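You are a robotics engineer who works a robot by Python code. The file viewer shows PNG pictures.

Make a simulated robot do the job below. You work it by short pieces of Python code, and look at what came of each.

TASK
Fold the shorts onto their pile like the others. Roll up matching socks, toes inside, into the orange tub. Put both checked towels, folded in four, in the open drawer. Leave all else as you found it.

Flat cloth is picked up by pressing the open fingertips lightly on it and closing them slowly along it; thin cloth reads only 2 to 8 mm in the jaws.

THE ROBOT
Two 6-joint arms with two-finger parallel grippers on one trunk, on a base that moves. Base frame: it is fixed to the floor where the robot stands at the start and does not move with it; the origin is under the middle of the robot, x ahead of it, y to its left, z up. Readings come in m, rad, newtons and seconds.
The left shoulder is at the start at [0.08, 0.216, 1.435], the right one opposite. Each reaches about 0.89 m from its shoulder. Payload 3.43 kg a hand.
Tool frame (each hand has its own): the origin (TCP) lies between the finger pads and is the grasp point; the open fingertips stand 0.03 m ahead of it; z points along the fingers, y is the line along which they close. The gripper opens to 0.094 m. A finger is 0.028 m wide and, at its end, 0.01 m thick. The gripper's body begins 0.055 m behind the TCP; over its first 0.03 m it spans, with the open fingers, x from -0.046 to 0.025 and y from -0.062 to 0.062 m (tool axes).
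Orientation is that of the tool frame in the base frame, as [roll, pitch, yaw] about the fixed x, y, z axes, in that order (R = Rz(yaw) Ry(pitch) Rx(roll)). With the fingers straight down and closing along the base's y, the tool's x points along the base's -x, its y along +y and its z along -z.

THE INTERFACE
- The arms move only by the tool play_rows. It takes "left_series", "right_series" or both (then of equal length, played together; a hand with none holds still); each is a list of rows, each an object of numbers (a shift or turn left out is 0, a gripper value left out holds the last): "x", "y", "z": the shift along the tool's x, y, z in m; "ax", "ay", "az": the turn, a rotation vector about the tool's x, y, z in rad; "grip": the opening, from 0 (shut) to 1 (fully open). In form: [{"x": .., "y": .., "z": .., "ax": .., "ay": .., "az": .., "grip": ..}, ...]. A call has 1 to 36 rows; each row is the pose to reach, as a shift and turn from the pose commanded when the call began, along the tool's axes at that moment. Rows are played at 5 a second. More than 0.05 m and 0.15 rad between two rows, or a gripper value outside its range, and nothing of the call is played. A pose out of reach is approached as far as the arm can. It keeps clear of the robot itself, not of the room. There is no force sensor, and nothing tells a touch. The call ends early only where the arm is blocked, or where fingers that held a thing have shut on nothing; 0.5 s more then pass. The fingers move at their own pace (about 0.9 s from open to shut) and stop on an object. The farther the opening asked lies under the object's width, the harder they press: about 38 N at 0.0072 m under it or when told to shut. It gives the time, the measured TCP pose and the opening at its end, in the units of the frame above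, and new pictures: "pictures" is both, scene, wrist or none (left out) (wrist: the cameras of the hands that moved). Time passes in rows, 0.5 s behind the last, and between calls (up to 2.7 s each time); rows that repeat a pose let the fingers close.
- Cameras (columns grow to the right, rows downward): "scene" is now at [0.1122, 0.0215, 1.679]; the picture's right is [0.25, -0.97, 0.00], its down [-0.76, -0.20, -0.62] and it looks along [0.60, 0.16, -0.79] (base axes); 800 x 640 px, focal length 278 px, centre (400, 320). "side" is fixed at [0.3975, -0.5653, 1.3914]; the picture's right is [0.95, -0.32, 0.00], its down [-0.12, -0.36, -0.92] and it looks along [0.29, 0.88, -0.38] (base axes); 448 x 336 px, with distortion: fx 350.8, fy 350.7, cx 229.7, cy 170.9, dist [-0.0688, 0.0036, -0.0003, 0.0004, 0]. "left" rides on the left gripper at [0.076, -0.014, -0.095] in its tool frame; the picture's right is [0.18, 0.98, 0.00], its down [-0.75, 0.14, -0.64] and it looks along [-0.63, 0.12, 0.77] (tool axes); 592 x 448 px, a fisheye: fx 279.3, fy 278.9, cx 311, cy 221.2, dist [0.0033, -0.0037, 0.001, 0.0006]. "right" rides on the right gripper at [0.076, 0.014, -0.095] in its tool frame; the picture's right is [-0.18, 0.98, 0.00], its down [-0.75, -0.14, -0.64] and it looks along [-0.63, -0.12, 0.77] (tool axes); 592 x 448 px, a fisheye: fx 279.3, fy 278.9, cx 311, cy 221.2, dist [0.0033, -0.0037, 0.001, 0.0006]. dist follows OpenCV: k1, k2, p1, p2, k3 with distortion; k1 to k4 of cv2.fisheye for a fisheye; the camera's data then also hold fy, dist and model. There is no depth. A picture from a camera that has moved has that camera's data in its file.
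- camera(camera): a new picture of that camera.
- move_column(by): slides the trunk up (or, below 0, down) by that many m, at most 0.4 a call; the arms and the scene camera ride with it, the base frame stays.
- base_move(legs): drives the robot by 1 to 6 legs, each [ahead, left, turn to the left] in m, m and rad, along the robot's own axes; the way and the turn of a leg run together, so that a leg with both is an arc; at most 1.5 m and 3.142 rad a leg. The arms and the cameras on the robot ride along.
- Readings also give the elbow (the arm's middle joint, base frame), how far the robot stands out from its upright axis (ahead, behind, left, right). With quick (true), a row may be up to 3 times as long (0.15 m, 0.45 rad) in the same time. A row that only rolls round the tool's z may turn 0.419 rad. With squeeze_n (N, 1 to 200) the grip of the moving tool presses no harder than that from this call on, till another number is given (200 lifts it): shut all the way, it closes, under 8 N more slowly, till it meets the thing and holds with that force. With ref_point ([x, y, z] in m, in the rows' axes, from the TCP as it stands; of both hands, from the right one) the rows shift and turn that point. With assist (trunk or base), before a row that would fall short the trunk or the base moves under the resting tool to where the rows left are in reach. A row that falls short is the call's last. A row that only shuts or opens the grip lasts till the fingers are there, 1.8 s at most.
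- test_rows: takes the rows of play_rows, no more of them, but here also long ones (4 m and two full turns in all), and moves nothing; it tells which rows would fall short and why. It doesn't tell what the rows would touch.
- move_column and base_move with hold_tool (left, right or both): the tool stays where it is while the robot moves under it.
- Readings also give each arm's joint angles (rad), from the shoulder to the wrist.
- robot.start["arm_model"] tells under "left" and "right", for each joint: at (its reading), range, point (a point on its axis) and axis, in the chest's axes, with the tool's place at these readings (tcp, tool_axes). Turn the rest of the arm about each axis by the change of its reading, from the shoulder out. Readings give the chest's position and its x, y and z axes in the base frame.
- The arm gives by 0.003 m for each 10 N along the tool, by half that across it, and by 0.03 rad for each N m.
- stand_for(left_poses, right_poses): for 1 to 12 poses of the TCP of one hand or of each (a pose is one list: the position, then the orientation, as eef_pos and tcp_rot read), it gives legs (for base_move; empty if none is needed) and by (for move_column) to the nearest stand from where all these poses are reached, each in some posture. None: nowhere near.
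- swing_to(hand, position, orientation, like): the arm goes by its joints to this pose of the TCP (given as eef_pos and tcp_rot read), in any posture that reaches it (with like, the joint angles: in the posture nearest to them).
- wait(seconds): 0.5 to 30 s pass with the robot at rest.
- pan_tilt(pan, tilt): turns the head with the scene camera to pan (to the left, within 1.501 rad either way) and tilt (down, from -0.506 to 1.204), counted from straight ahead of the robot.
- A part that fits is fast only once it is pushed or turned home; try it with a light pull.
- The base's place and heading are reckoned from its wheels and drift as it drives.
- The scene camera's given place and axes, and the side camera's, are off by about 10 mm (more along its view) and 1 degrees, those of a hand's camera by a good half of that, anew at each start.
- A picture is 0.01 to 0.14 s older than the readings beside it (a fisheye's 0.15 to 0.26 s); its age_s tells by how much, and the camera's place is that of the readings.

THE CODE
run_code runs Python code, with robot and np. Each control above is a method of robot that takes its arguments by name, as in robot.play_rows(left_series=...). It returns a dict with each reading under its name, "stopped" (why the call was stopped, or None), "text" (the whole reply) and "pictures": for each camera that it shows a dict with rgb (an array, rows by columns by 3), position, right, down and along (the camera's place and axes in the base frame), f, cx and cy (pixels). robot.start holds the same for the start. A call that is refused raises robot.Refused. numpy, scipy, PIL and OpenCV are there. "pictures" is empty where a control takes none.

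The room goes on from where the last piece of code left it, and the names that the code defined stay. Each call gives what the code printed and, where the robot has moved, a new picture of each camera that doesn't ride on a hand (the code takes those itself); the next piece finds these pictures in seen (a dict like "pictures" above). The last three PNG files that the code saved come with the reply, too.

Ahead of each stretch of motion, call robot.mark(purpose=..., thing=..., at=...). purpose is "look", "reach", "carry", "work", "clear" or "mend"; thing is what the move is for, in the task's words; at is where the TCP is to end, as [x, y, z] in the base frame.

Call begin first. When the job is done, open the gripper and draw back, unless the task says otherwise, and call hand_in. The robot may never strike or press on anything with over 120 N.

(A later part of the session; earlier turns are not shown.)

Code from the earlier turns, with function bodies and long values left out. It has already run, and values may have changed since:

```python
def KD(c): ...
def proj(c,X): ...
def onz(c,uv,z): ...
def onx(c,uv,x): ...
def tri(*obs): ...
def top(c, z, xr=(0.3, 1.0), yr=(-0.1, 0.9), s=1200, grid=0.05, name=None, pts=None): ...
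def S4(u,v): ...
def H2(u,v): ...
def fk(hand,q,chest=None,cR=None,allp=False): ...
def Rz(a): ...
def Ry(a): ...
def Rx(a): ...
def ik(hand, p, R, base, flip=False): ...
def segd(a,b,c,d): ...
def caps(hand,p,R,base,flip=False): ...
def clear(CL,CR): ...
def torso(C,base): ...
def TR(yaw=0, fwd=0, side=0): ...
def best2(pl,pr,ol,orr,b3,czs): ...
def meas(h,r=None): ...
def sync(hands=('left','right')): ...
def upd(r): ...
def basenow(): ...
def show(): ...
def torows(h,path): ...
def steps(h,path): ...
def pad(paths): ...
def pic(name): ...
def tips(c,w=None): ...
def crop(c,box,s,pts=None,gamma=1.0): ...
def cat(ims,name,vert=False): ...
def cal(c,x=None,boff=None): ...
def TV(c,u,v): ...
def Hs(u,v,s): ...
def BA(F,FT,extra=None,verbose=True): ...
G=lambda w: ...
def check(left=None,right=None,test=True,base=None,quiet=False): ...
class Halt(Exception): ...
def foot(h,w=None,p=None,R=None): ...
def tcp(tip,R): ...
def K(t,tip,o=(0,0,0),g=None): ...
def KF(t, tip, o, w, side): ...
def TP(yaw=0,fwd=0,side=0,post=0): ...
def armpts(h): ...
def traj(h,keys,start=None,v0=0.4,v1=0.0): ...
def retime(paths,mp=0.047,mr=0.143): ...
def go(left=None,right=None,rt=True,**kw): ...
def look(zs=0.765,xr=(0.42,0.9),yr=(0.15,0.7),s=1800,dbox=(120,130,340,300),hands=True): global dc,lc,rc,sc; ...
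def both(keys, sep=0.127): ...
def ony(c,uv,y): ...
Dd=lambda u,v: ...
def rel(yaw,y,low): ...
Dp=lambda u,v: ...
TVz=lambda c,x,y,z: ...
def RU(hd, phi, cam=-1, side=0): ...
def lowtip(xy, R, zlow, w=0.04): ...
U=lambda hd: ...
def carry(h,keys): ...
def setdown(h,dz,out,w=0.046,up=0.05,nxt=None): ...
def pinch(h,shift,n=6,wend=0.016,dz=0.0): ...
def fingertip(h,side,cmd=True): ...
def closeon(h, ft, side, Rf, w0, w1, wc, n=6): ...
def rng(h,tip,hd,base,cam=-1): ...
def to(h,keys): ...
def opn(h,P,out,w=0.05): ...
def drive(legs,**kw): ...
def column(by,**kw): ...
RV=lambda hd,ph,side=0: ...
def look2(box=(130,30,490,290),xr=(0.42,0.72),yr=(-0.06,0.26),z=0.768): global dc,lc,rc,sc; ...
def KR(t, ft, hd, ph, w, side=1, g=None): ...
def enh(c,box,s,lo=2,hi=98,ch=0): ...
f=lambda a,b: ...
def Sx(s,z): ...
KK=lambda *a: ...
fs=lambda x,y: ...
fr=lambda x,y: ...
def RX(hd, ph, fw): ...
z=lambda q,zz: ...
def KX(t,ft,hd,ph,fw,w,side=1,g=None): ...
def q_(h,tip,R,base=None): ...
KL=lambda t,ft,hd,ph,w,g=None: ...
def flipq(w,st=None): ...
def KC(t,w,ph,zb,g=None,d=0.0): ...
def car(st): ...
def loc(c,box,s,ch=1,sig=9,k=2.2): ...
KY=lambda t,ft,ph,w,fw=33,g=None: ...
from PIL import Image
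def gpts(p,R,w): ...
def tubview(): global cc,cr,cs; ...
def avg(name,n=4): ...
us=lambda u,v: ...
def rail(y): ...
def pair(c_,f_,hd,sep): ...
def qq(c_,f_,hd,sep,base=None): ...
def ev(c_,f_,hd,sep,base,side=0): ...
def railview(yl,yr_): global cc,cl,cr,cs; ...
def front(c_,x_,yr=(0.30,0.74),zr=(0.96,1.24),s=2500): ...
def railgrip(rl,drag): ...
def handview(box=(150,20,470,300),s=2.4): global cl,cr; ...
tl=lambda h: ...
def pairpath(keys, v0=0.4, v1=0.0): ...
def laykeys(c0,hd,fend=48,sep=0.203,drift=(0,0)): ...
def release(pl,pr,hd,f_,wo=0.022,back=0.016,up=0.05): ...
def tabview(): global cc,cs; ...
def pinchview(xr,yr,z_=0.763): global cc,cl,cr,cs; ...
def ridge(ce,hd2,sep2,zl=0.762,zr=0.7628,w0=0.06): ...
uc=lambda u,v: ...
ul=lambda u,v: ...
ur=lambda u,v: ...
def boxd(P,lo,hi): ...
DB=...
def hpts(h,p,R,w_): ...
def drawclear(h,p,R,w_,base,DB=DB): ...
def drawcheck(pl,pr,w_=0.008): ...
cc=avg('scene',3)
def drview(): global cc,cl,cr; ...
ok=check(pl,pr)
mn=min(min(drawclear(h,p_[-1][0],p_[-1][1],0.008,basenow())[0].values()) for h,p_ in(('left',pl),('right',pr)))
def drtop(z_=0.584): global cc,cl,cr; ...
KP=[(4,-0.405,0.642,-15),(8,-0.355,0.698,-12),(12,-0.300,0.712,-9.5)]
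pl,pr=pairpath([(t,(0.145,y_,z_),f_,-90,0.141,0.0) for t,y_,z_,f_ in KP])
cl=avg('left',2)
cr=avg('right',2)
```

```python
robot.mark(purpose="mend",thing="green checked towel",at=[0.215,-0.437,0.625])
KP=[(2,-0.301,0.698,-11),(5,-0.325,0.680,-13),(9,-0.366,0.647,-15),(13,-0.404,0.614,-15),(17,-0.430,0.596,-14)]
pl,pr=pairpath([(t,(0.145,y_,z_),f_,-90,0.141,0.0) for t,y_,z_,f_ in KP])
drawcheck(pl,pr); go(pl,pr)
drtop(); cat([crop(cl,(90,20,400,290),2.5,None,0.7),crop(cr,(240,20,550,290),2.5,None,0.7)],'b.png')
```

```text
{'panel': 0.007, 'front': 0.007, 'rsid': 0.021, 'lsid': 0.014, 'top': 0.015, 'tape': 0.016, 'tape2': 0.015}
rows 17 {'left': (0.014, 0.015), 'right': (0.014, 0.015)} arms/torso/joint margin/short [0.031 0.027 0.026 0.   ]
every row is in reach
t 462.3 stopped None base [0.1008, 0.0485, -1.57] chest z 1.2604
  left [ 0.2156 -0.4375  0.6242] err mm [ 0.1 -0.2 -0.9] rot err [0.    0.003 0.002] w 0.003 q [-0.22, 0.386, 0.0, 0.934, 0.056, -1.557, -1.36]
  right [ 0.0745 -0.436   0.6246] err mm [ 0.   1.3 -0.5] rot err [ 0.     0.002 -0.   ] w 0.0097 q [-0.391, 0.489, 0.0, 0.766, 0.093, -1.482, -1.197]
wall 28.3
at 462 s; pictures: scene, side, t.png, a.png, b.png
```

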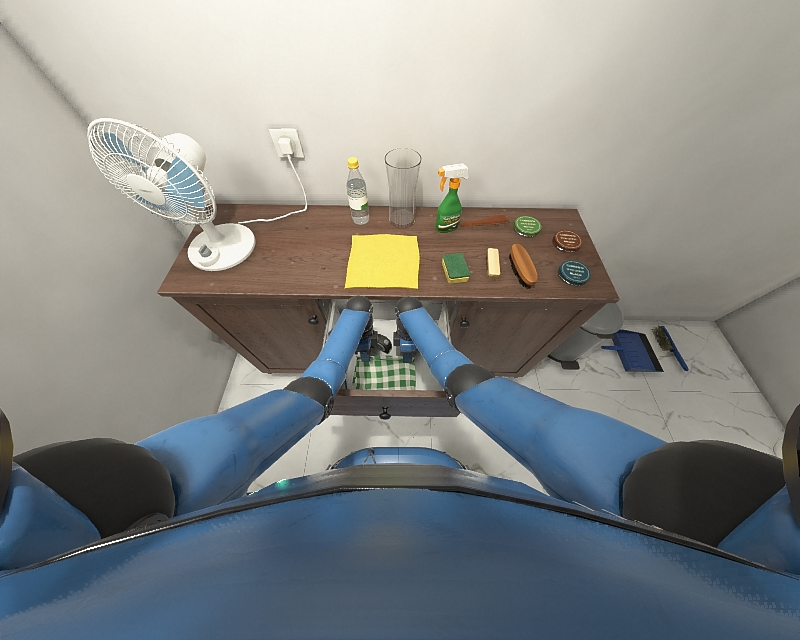

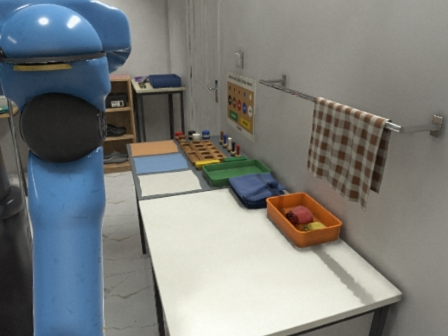

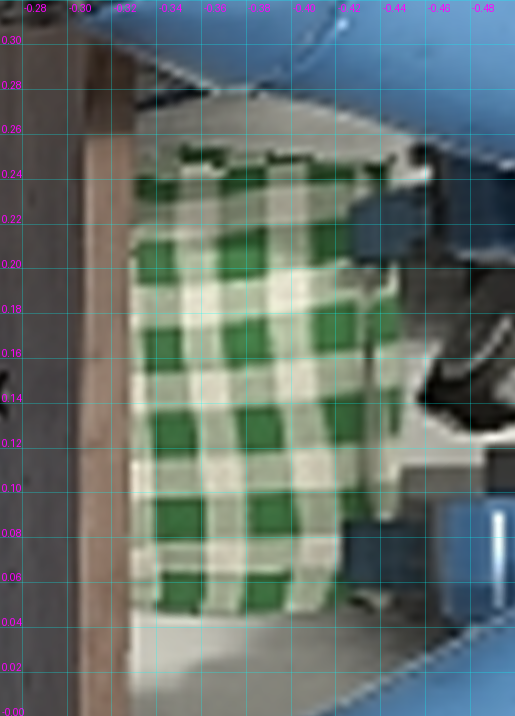

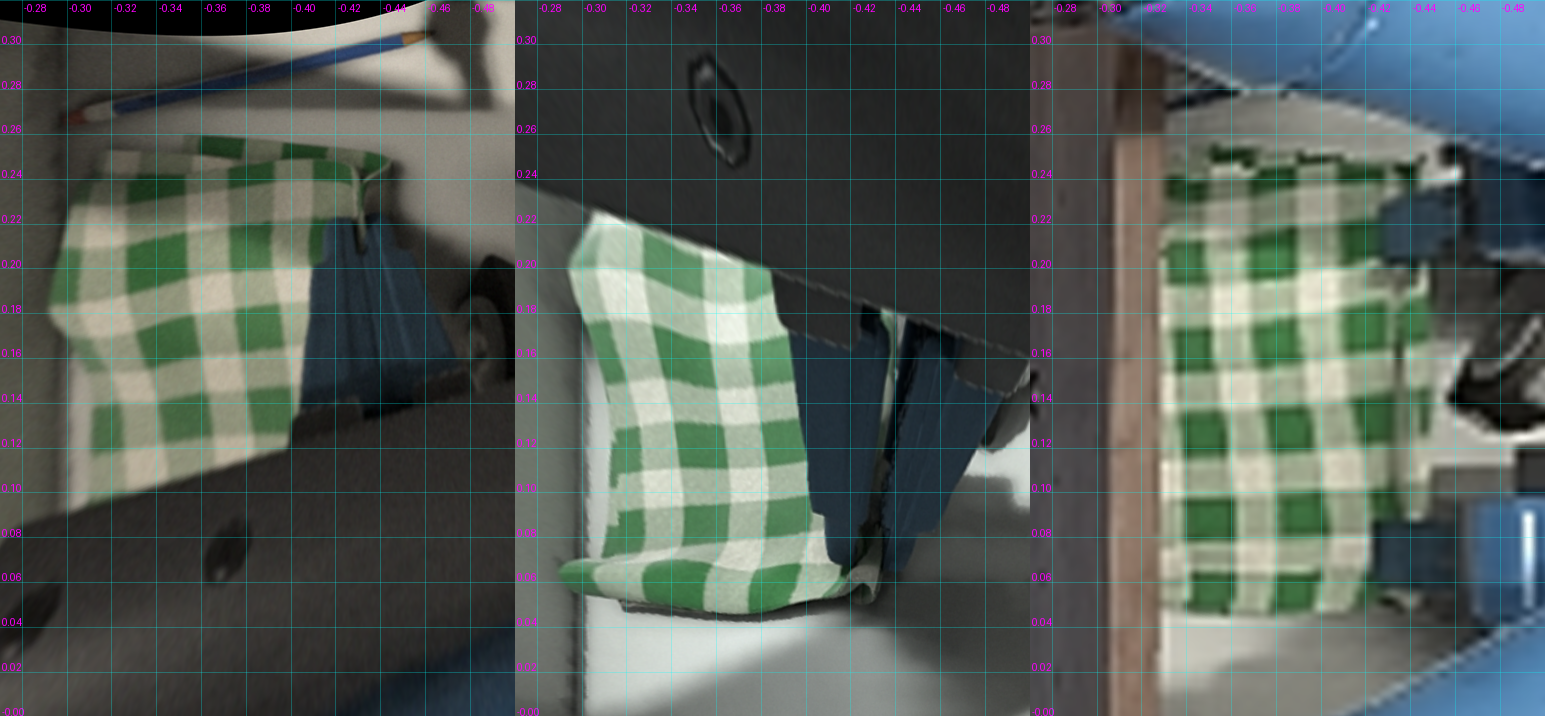

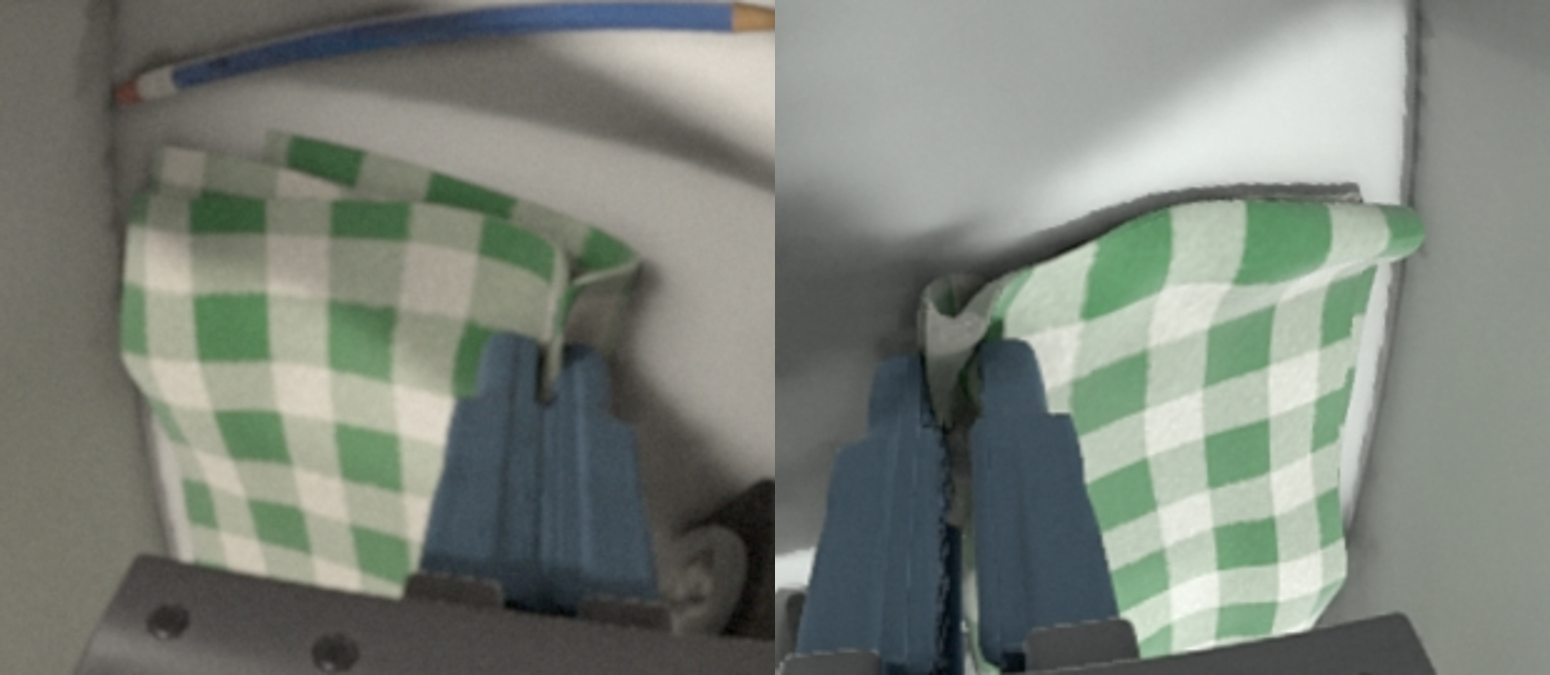

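```python
robot.mark(purpose="clear",thing="green checked towel",at=[0.215,-0.42,0.78])
pl,pr=pairpath([(2,(0.145,-0.437,0.596),-13,-90,0.141,0.0)])
a_,b_=pairpath([(1,(0.145,-0.437,0.596),-13,-90,0.141,0.0)])
st={'left':pl[-1],'right':pr[-1]}
out={}
for h,p_ in(('left',pl),('right',pr)):
    p,R,g=p_[-1]; wo=0.026 if h=='left' else 0.03
    q=p_+[(p,R,G(0.016)),(p,R,G(wo)),(p,R,G(wo))]
    kk=[K(t,*pair((0.145,y_,z_),f_,-90,0.141)[h],G(wo)) for t,y_,z_,f_ in((3,-0.447,0.606,-9),(6,-0.447,0.64,-6),(11,-0.41,0.74,0))]
    out[h]=q+traj(h,kk,start=q[-1])
drawcheck(out['left'],out['right']); check(out['left'],out['right'])
```

```text
{'panel': 0.076, 'front': 0.106, 'rsid': 0.021, 'lsid': 0.015, 'top': 0.012, 'tape': 0.016, 'tape2': -0.002}
rows 16 {'left': (0.0287, 0.027), 'right': (0.0287, 0.027)} arms/torso/joint margin/short [0.031 0.053 0.102 0.   ]
every row is in reach
at 462 s; pictures: scene, side
```

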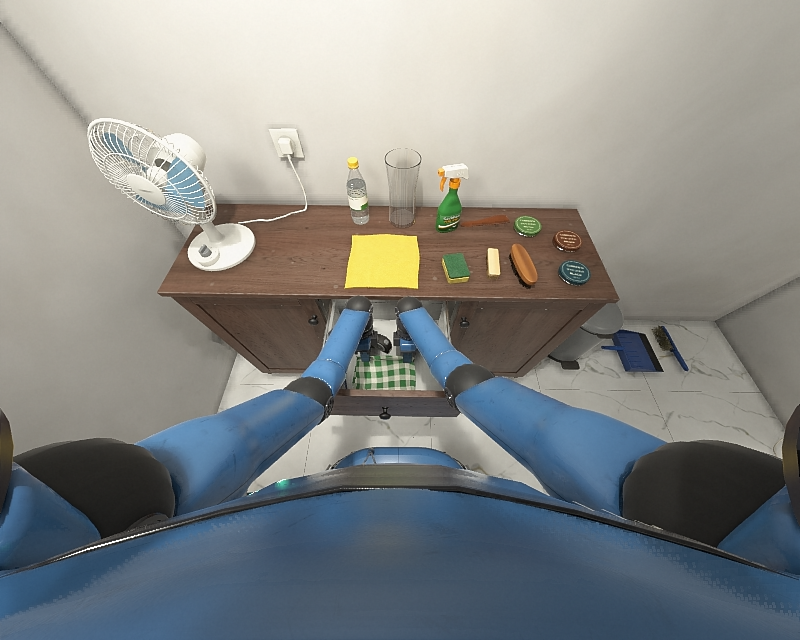

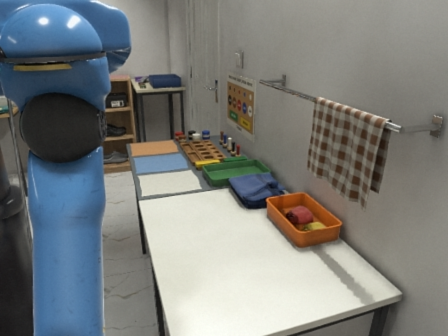

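```python
out={}
for h,p_ in(('left',pl),('right',pr)):
    p,R,g=p_[-1]; wo=0.026 if h=='left' else 0.03; dx=0.006 if h=='left' else 0
    q=p_+[(p,R,G(0.016)),(p+[dx/2,0,0],R,G(wo)),(p+[dx,0,0],R,G(wo))]
    kk=[K(t,*pair((0.145+dx,y_,z_),f_,-90,0.141)[h],G(wo)) for t,y_,z_,f_ in((3,-0.446,0.607,-9),(6,-0.444,0.64,-6),(9,-0.425,0.69,-3))]
    out[h]=q+traj(h,kk,start=q[-1],v1=0.5)
drawcheck(out['left'],out['right']); go(out['left'],out['right'])
drtop(); cat([crop(cl,(130,10,460,290),2.35,None,0.7),crop(cr,(180,10,510,290),2.35,None,0.7)],'b.png'); crop(cc,(310,290,470,410),6,None,0.8).save('c.png')
```

```text
{'panel': 0.075, 'front': 0.106, 'rsid': 0.021, 'lsid': 0.009, 'top': 0.012, 'tape': 0.016, 'tape2': 0.002}
rows 14 {'left': (0.0208, 0.027), 'right': (0.0208, 0.027)} arms/torso/joint margin/short [0.031 0.065 0.225 0.   ]
every row is in reach
t 466.1 stopped None base [0.1008, 0.0485, -1.57] chest z 1.2604
  left [ 0.2215 -0.4257  0.7193] err mm [ 0.   0.9 -0.7] rot err [-0.002 -0.005  0.002] w 0.026 q [-0.236, 0.171, 0.0, 1.562, 0.007, -1.782, -1.335]
  right [ 0.0746 -0.4259  0.7197] err mm [ 0.1  0.7 -0.3] rot err [ 0.003 -0.002 -0.002] w 0.0297 q [-0.431, 0.26, 0.0, 1.443, 0.024, -1.752, -1.133]
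wall 27.1
at 466 s; pictures: scene, side, a.png, b.png, c.png
```

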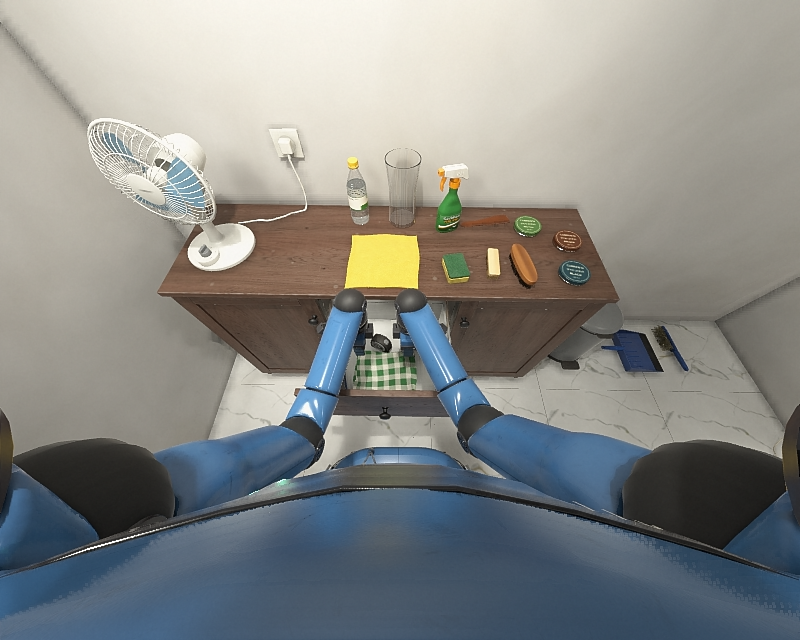

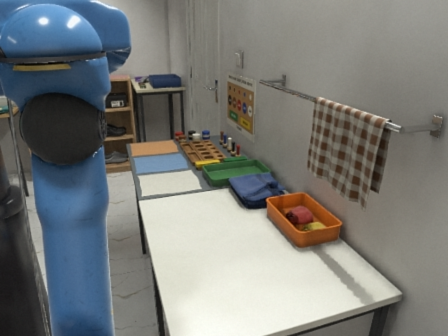

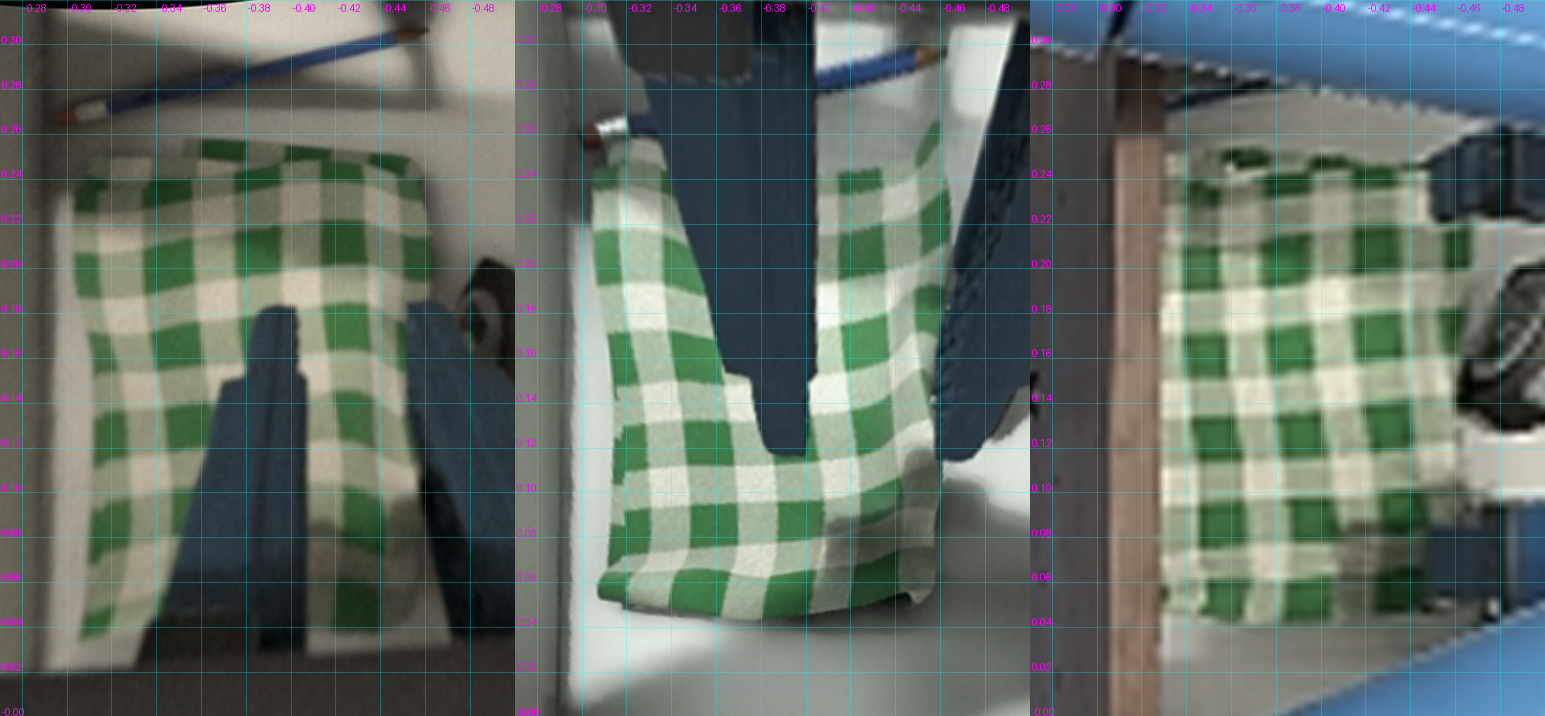

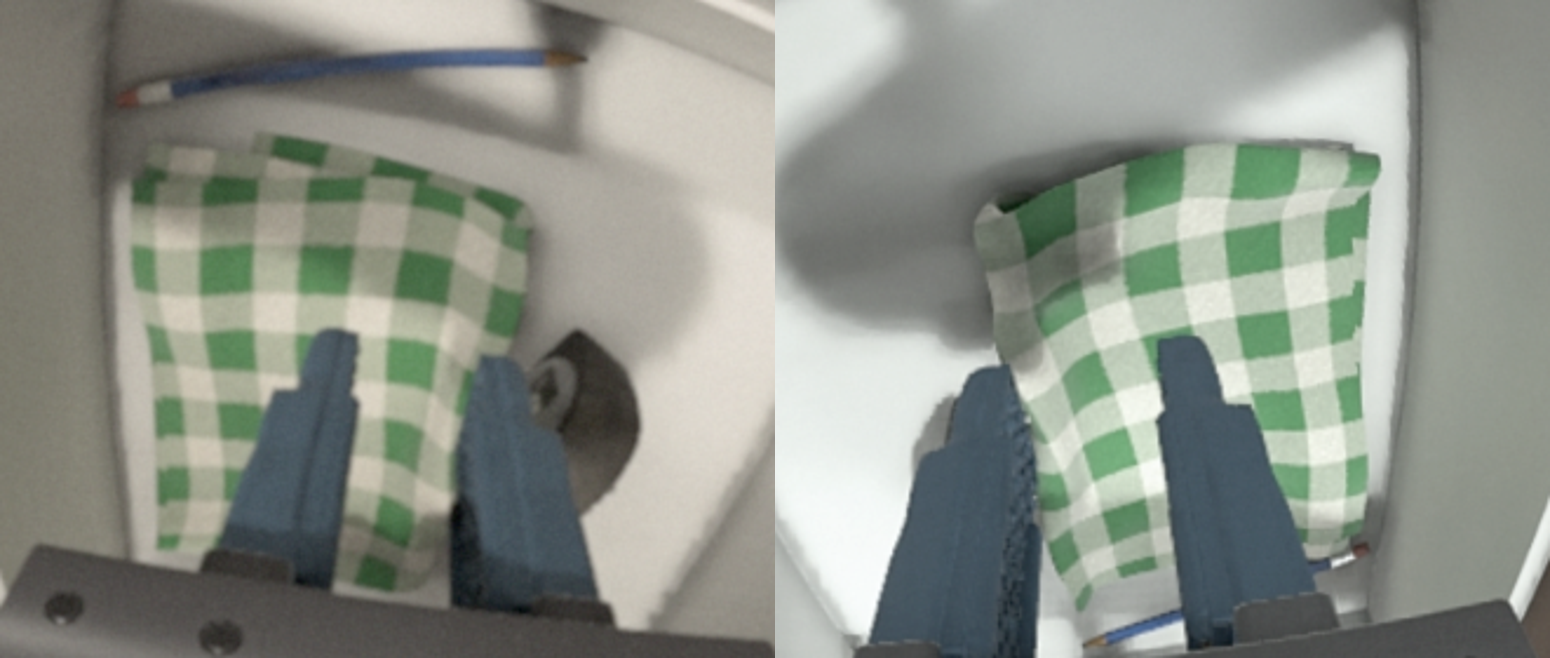

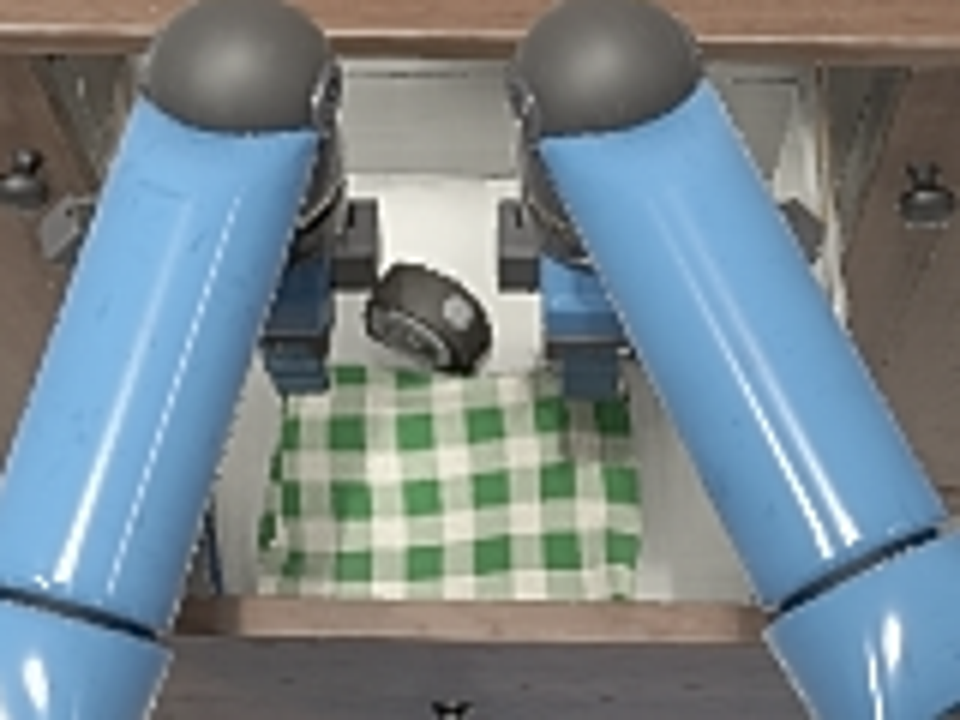

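```python
RL=lambda f_,yaw=-180:TP(yaw,f_,0,-90)
for y_,z_,f_ in((-0.35,0.68,-6),(-0.325,0.62,-14),(-0.32,0.582,-18),(-0.38,0.64,-8),(-0.40,0.64,-4),(-0.355,0.59,-8)):
    R=RL(f_); o,q,sh,mar,C=drawclear('left',tcp((0.209,y_,z_),R),R,0.04,basenow()); print(y_,z_,f_,q.round(2),sh,round(mar,2),round(torso(C,basenow()),3),{k:round(float(v),3) for k,v in o.items()})
cl=avg('left',6); cr=avg('right',6)
cat([loc(cl,(160,40,380,170),6.5,sig=14)],'a.png')
top(cal(cl),0.582,(0.14,0.29),(-0.48,-0.28),s=6000,name='b.png',grid=0.01)
```

```text
-0.35 0.68 -6 [-0.3   0.01  0.    1.72  0.03 -1.83 -2.83] 0 0.17 0.036 {'panel': 0.041, 'front': 0.049, 'rsid': 0.193, 'lsid': 0.067, 'top': 0.088, 'tape': 0.099, 'tape2': 0.12}
-0.325 0.62 -14 [-0.3   0.04  0.    1.48  0.07 -1.76 -2.84] 0 0.16 0.04 {'panel': 0.029, 'front': 0.024, 'rsid': 0.189, 'lsid': 0.054, 'top': 0.097, 'tape': 0.069, 'tape2': 0.074}
-0.32 0.582 -18 [-0.29  0.1   0.    1.27  0.09 -1.67 -2.86] 0 0.15 0.05 {'panel': 0.019, 'front': 0.016, 'rsid': 0.189, 'lsid': 0.054, 'top': 0.105, 'tape': 0.025, 'tape2': 0.038}
-0.38 0.64 -8 [-0.28  0.12  0.    1.47  0.04 -1.72 -2.86] 0 0.14 0.053 {'panel': 0.063, 'front': 0.072, 'rsid': 0.189, 'lsid': 0.054, 'top': 0.051, 'tape': 0.061, 'tape2': 0.083}
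-0.4 0.64 -4 [-0.27  0.13  0.    1.46  0.02 -1.65 -2.87] 0 0.13 0.055 {'panel': 0.065, 'front': 0.082, 'rsid': 0.189, 'lsid': 0.054, 'top': 0.041, 'tape': 0.042, 'tape2': 0.064}
-0.355 0.59 -8 [-0.29  0.07  0.    1.36  0.04 -1.57 -2.85] 0 0.15 0.045 {'panel': 0.027, 'front': 0.034, 'rsid': 0.189, 'lsid': 0.054, 'top': 0.089, 'tape': 0.05, 'tape2': 0.05}
at 466 s; pictures: a.png, b.png
```

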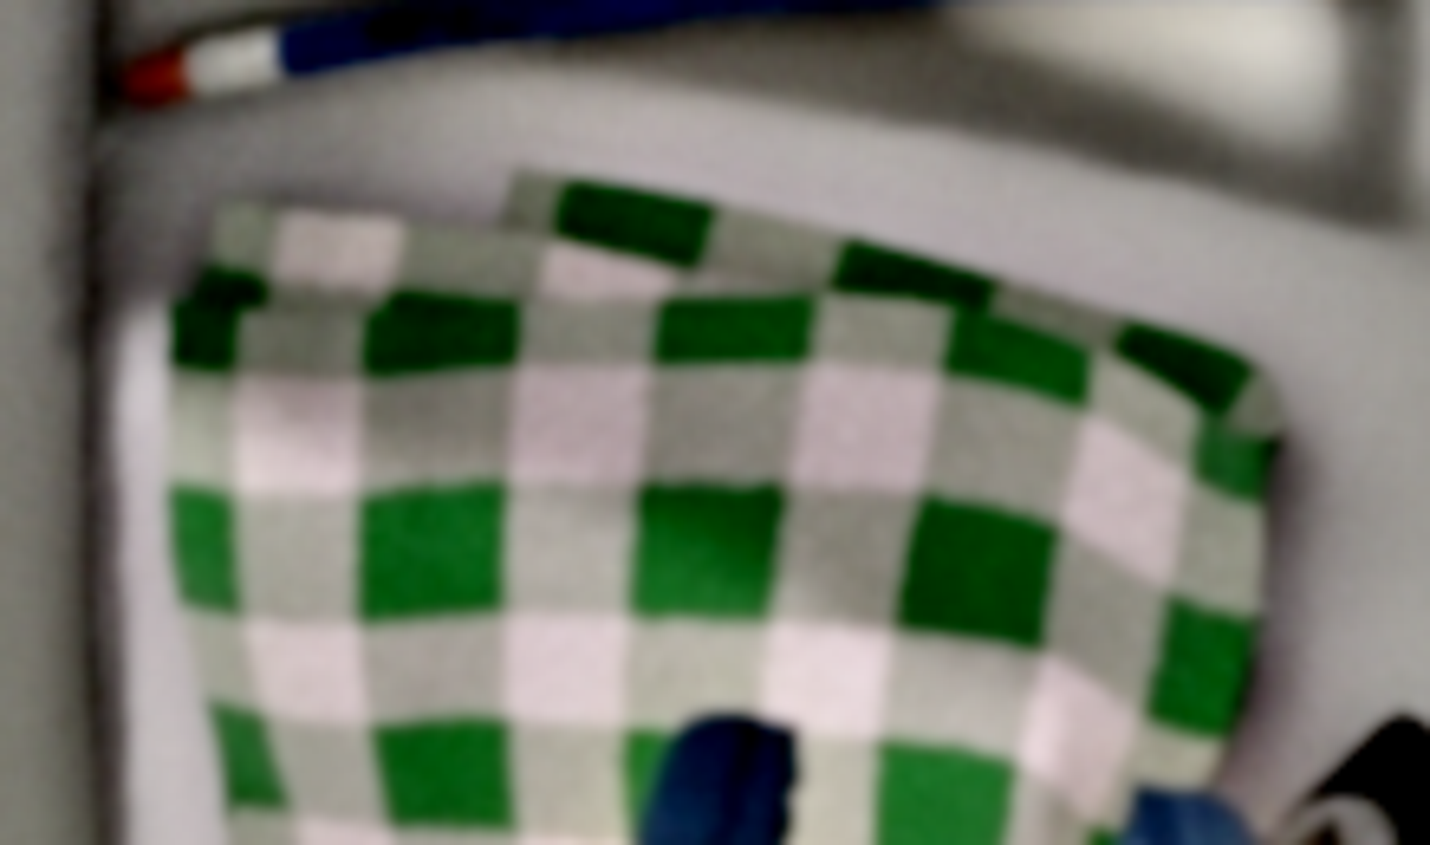

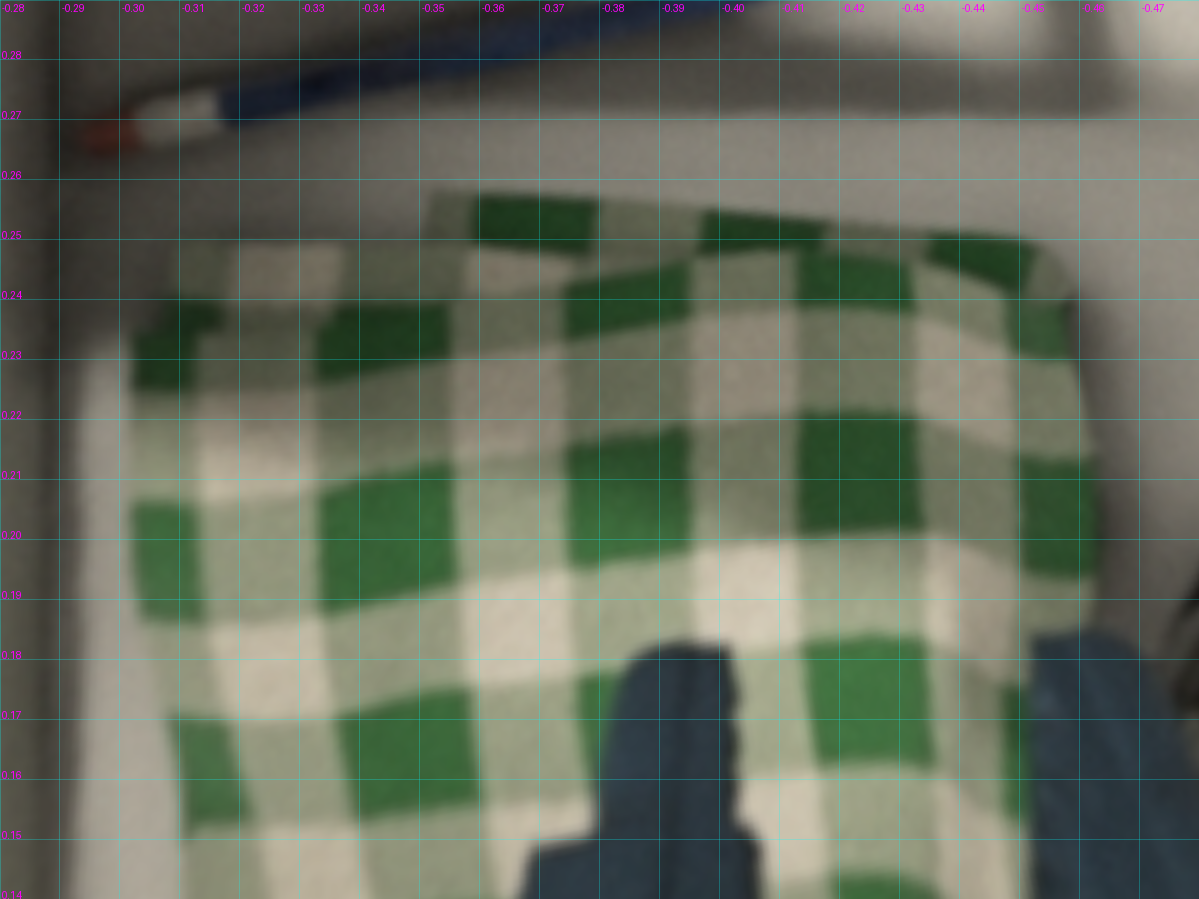

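```python
robot.mark(purpose="mend",thing="green checked towel",at=[0.201,-0.323,0.613])
pl=traj('left',[K(6,(0.215,-0.375,0.68),RL(-5,-138),G(0.036)),K(12,(0.203,-0.330,0.635),RL(-13),G(0.042)),K(16,(0.201,-0.315,0.603),RL(-18),G(0.042))])
pr=traj('right',[K(7,(0.04,-0.40,0.80),TP(90,10,0,-90),G(0.045))])
drawcheck(pl,pr); go(pl,pr)
def lview(xr=(0.06,0.30),yr=(-0.50,-0.27)):
    global cl,cr,cc
    cl=avg('left',2); cr=avg('right',2); cc=avg('scene',2); ft=[np.r_[q[:2],0.582] for q in foot('left')]; ims=[]
    for c_ in(cl,cr):
        top(cal(c_),0.582,xr,yr,s=3300,name='t.png',grid=0.02,pts=ft); ims.append(Image.open('t.png').copy())
    cat(ims,'a.png'); cat([crop(cl,(60,0,560,300),1.75,None,0.7),crop(cc,(330,310,440,400),5.8,None,0.8)],'b.png')
    crop(cr,(230,60,500,300),4,None,0.7).save('c.png')
lview()
```

```text
{'panel': 0.026, 'front': 0.013, 'rsid': 0.088, 'lsid': 0.054, 'top': 0.056, 'tape': 0.044, 'tape2': 0.055}
rows 17 {'left': (0.0113, 0.14), 'right': (0.0204, 0.039)} arms/torso/joint margin/short [0.04  0.039 0.068 0.   ]
every row is in reach
t 470.0 stopped None base [0.1008, 0.0485, -1.57] chest z 1.2604
  left [ 0.2016 -0.3238  0.6309] err mm [ 0.6  0.5 -0.6] rot err [-0.002  0.002  0.   ] w 0.043 q [-0.314, 0.077, 0.0, 1.37, 0.098, -1.744, -2.827]
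  right [ 0.0397 -0.394   0.8293] err mm [-0.3  0.8 -0.2] rot err [-0.    -0.002  0.   ] w 0.0442 q [-0.435, 0.091, 0.0, 2.011, -0.077, -1.941, -1.166]
wall 4.3
at 470 s; pictures: scene, side, a.png, b.png, c.png
```

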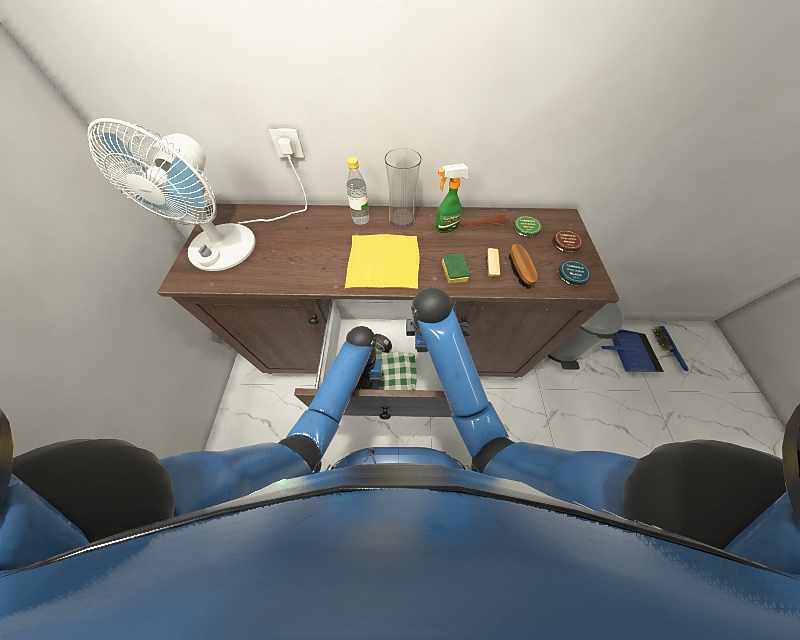

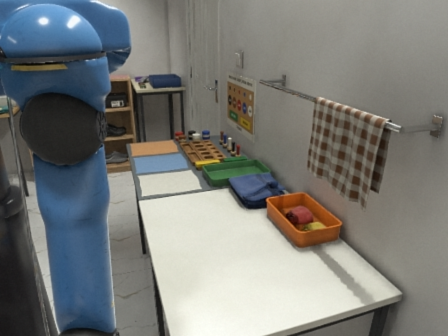

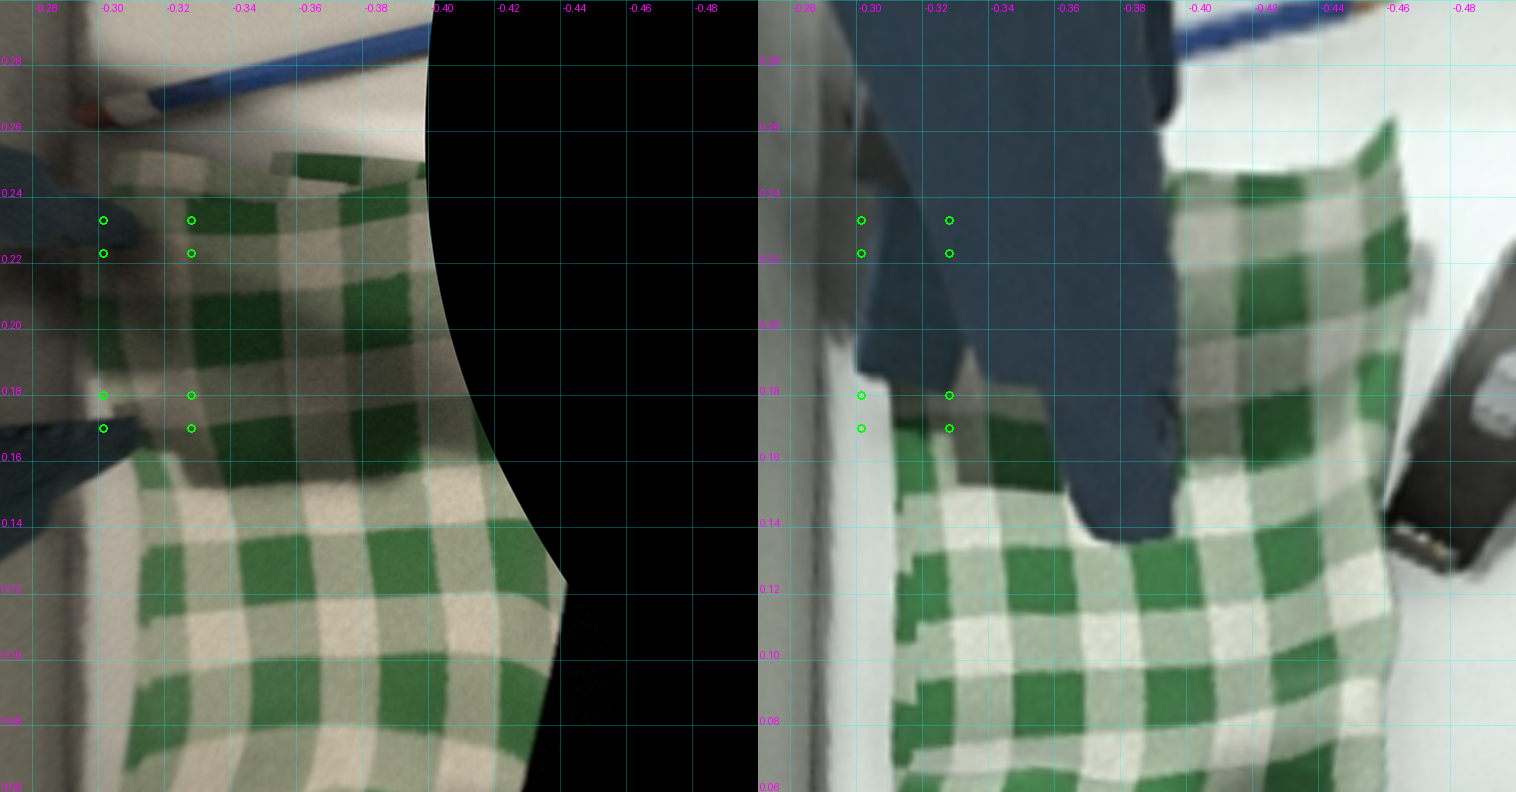

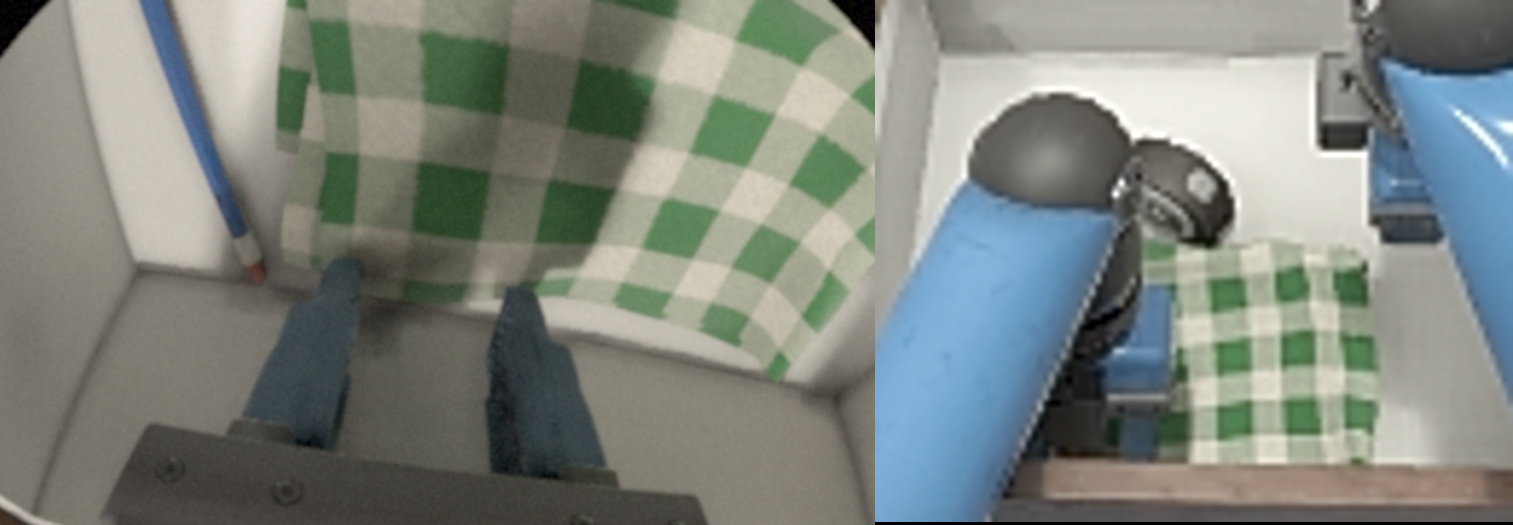

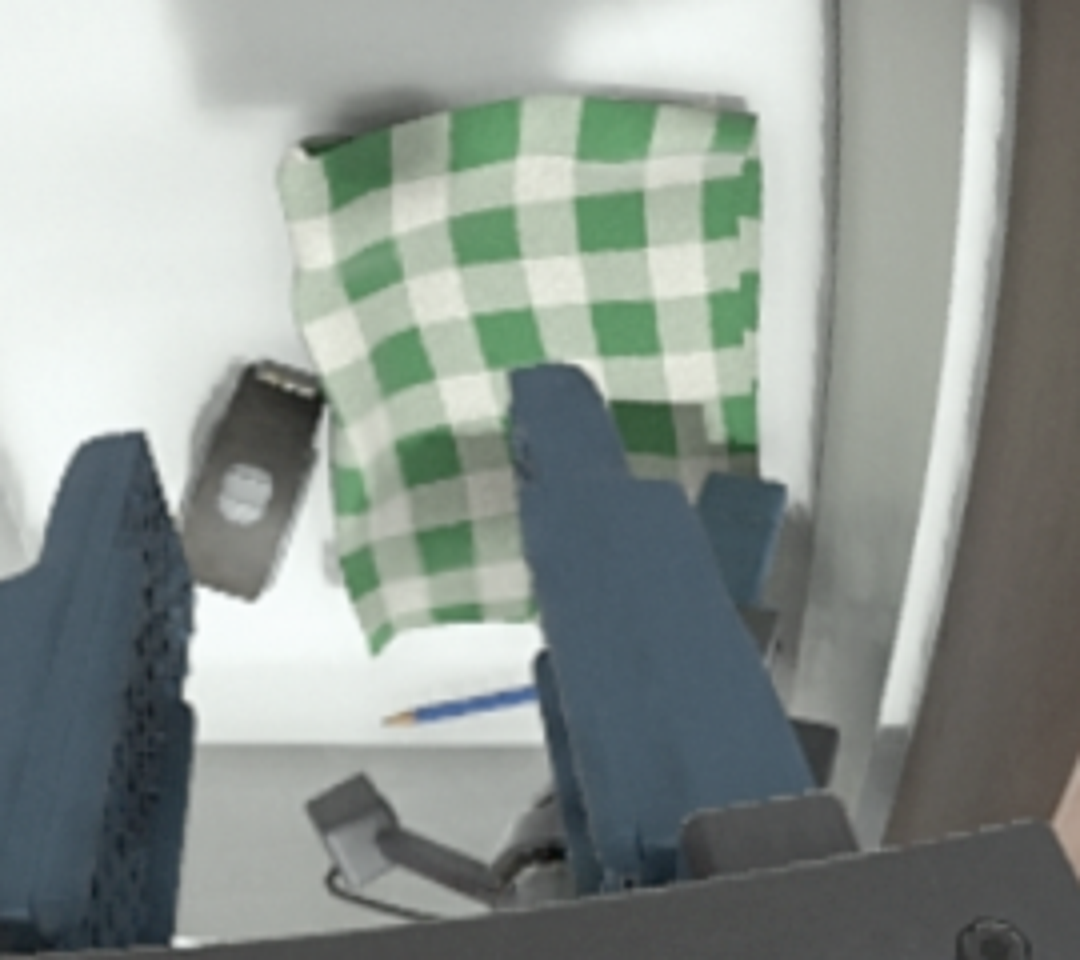

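```python
R=RL(-18)
pl=traj('left',[K(3,(0.201,-0.3135,0.5845),R,G(0.042))]); q=pl[-1][0]
for i,w_ in enumerate(np.linspace(0.042,0.014,6)[1:]): pl.append((q+[-0.011*(i+0.5)/5,0,0],R,G(w_)))
q2=q+[-0.011,0,0]; pl+=[(q2,R,G(0.014)),(q2,R,0.0)]
drawcheck(pl,[]); go(left=pl,squeeze_n=200)
pl=traj('left',[K(3,(0.190,-0.322,0.605),RL(-16),0.0),K(7,(0.188,-0.355,0.63),RL(-12),0.0)],v1=0.3)
go(left=pl); lview()
```

```text
{'panel': 0.018, 'front': 0.009, 'rsid': 0.17, 'lsid': 0.062, 'top': 0.112, 'tape': 0.028, 'tape2': 0.045}
rows 10 {'left': (0.0084, 0.0)} arms/torso/joint margin/short [0.076 0.045 0.172 0.   ]
every row is in reach
t 477.1 stopped None base [0.1008, 0.0485, -1.57] chest z 1.2604
  left [ 0.1902 -0.3226  0.6131] err mm [0.2 0.2 0.1] rot err [-0.003 -0.003  0.001] w 0.007 q [-0.346, 0.099, 0.0, 1.285, 0.101, -1.677, -2.8]
  right [ 0.0397 -0.3939  0.8294] err mm [-0.3  0.9 -0.1] rot err [-0.    -0.002  0.   ] w 0.0442 q [-0.435, 0.091, 0.0, 2.011, -0.077, -1.941, -1.166]
wall 35.1
rows 7 {'left': (0.0122, 0.021)} arms/torso/joint margin/short [0.065 0.044 0.197 0.   ]
every row is in reach
t 478.8 stopped None base [0.1008, 0.0485, -1.57] chest z 1.2604
  left [ 0.1881 -0.3608  0.6588] err mm [ 0.1  0.4 -0.5] rot err [-0.    -0.002  0.003] w 0.0067 q [-0.335, 0.117, 0.0, 1.428, 0.068, -1.744, -2.8]
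  right [ 0.0397 -0.3941  0.8293] err mm [-0.3  0.7 -0.2] rot err [ 0.002 -0.002 -0.002] w 0.0442 q [-0.435, 0.091, 0.0, 2.011, -0.077, -1.941, -1.166]
wall 8.6
at 479 s; pictures: scene, side, a.png, b.png, c.png
```

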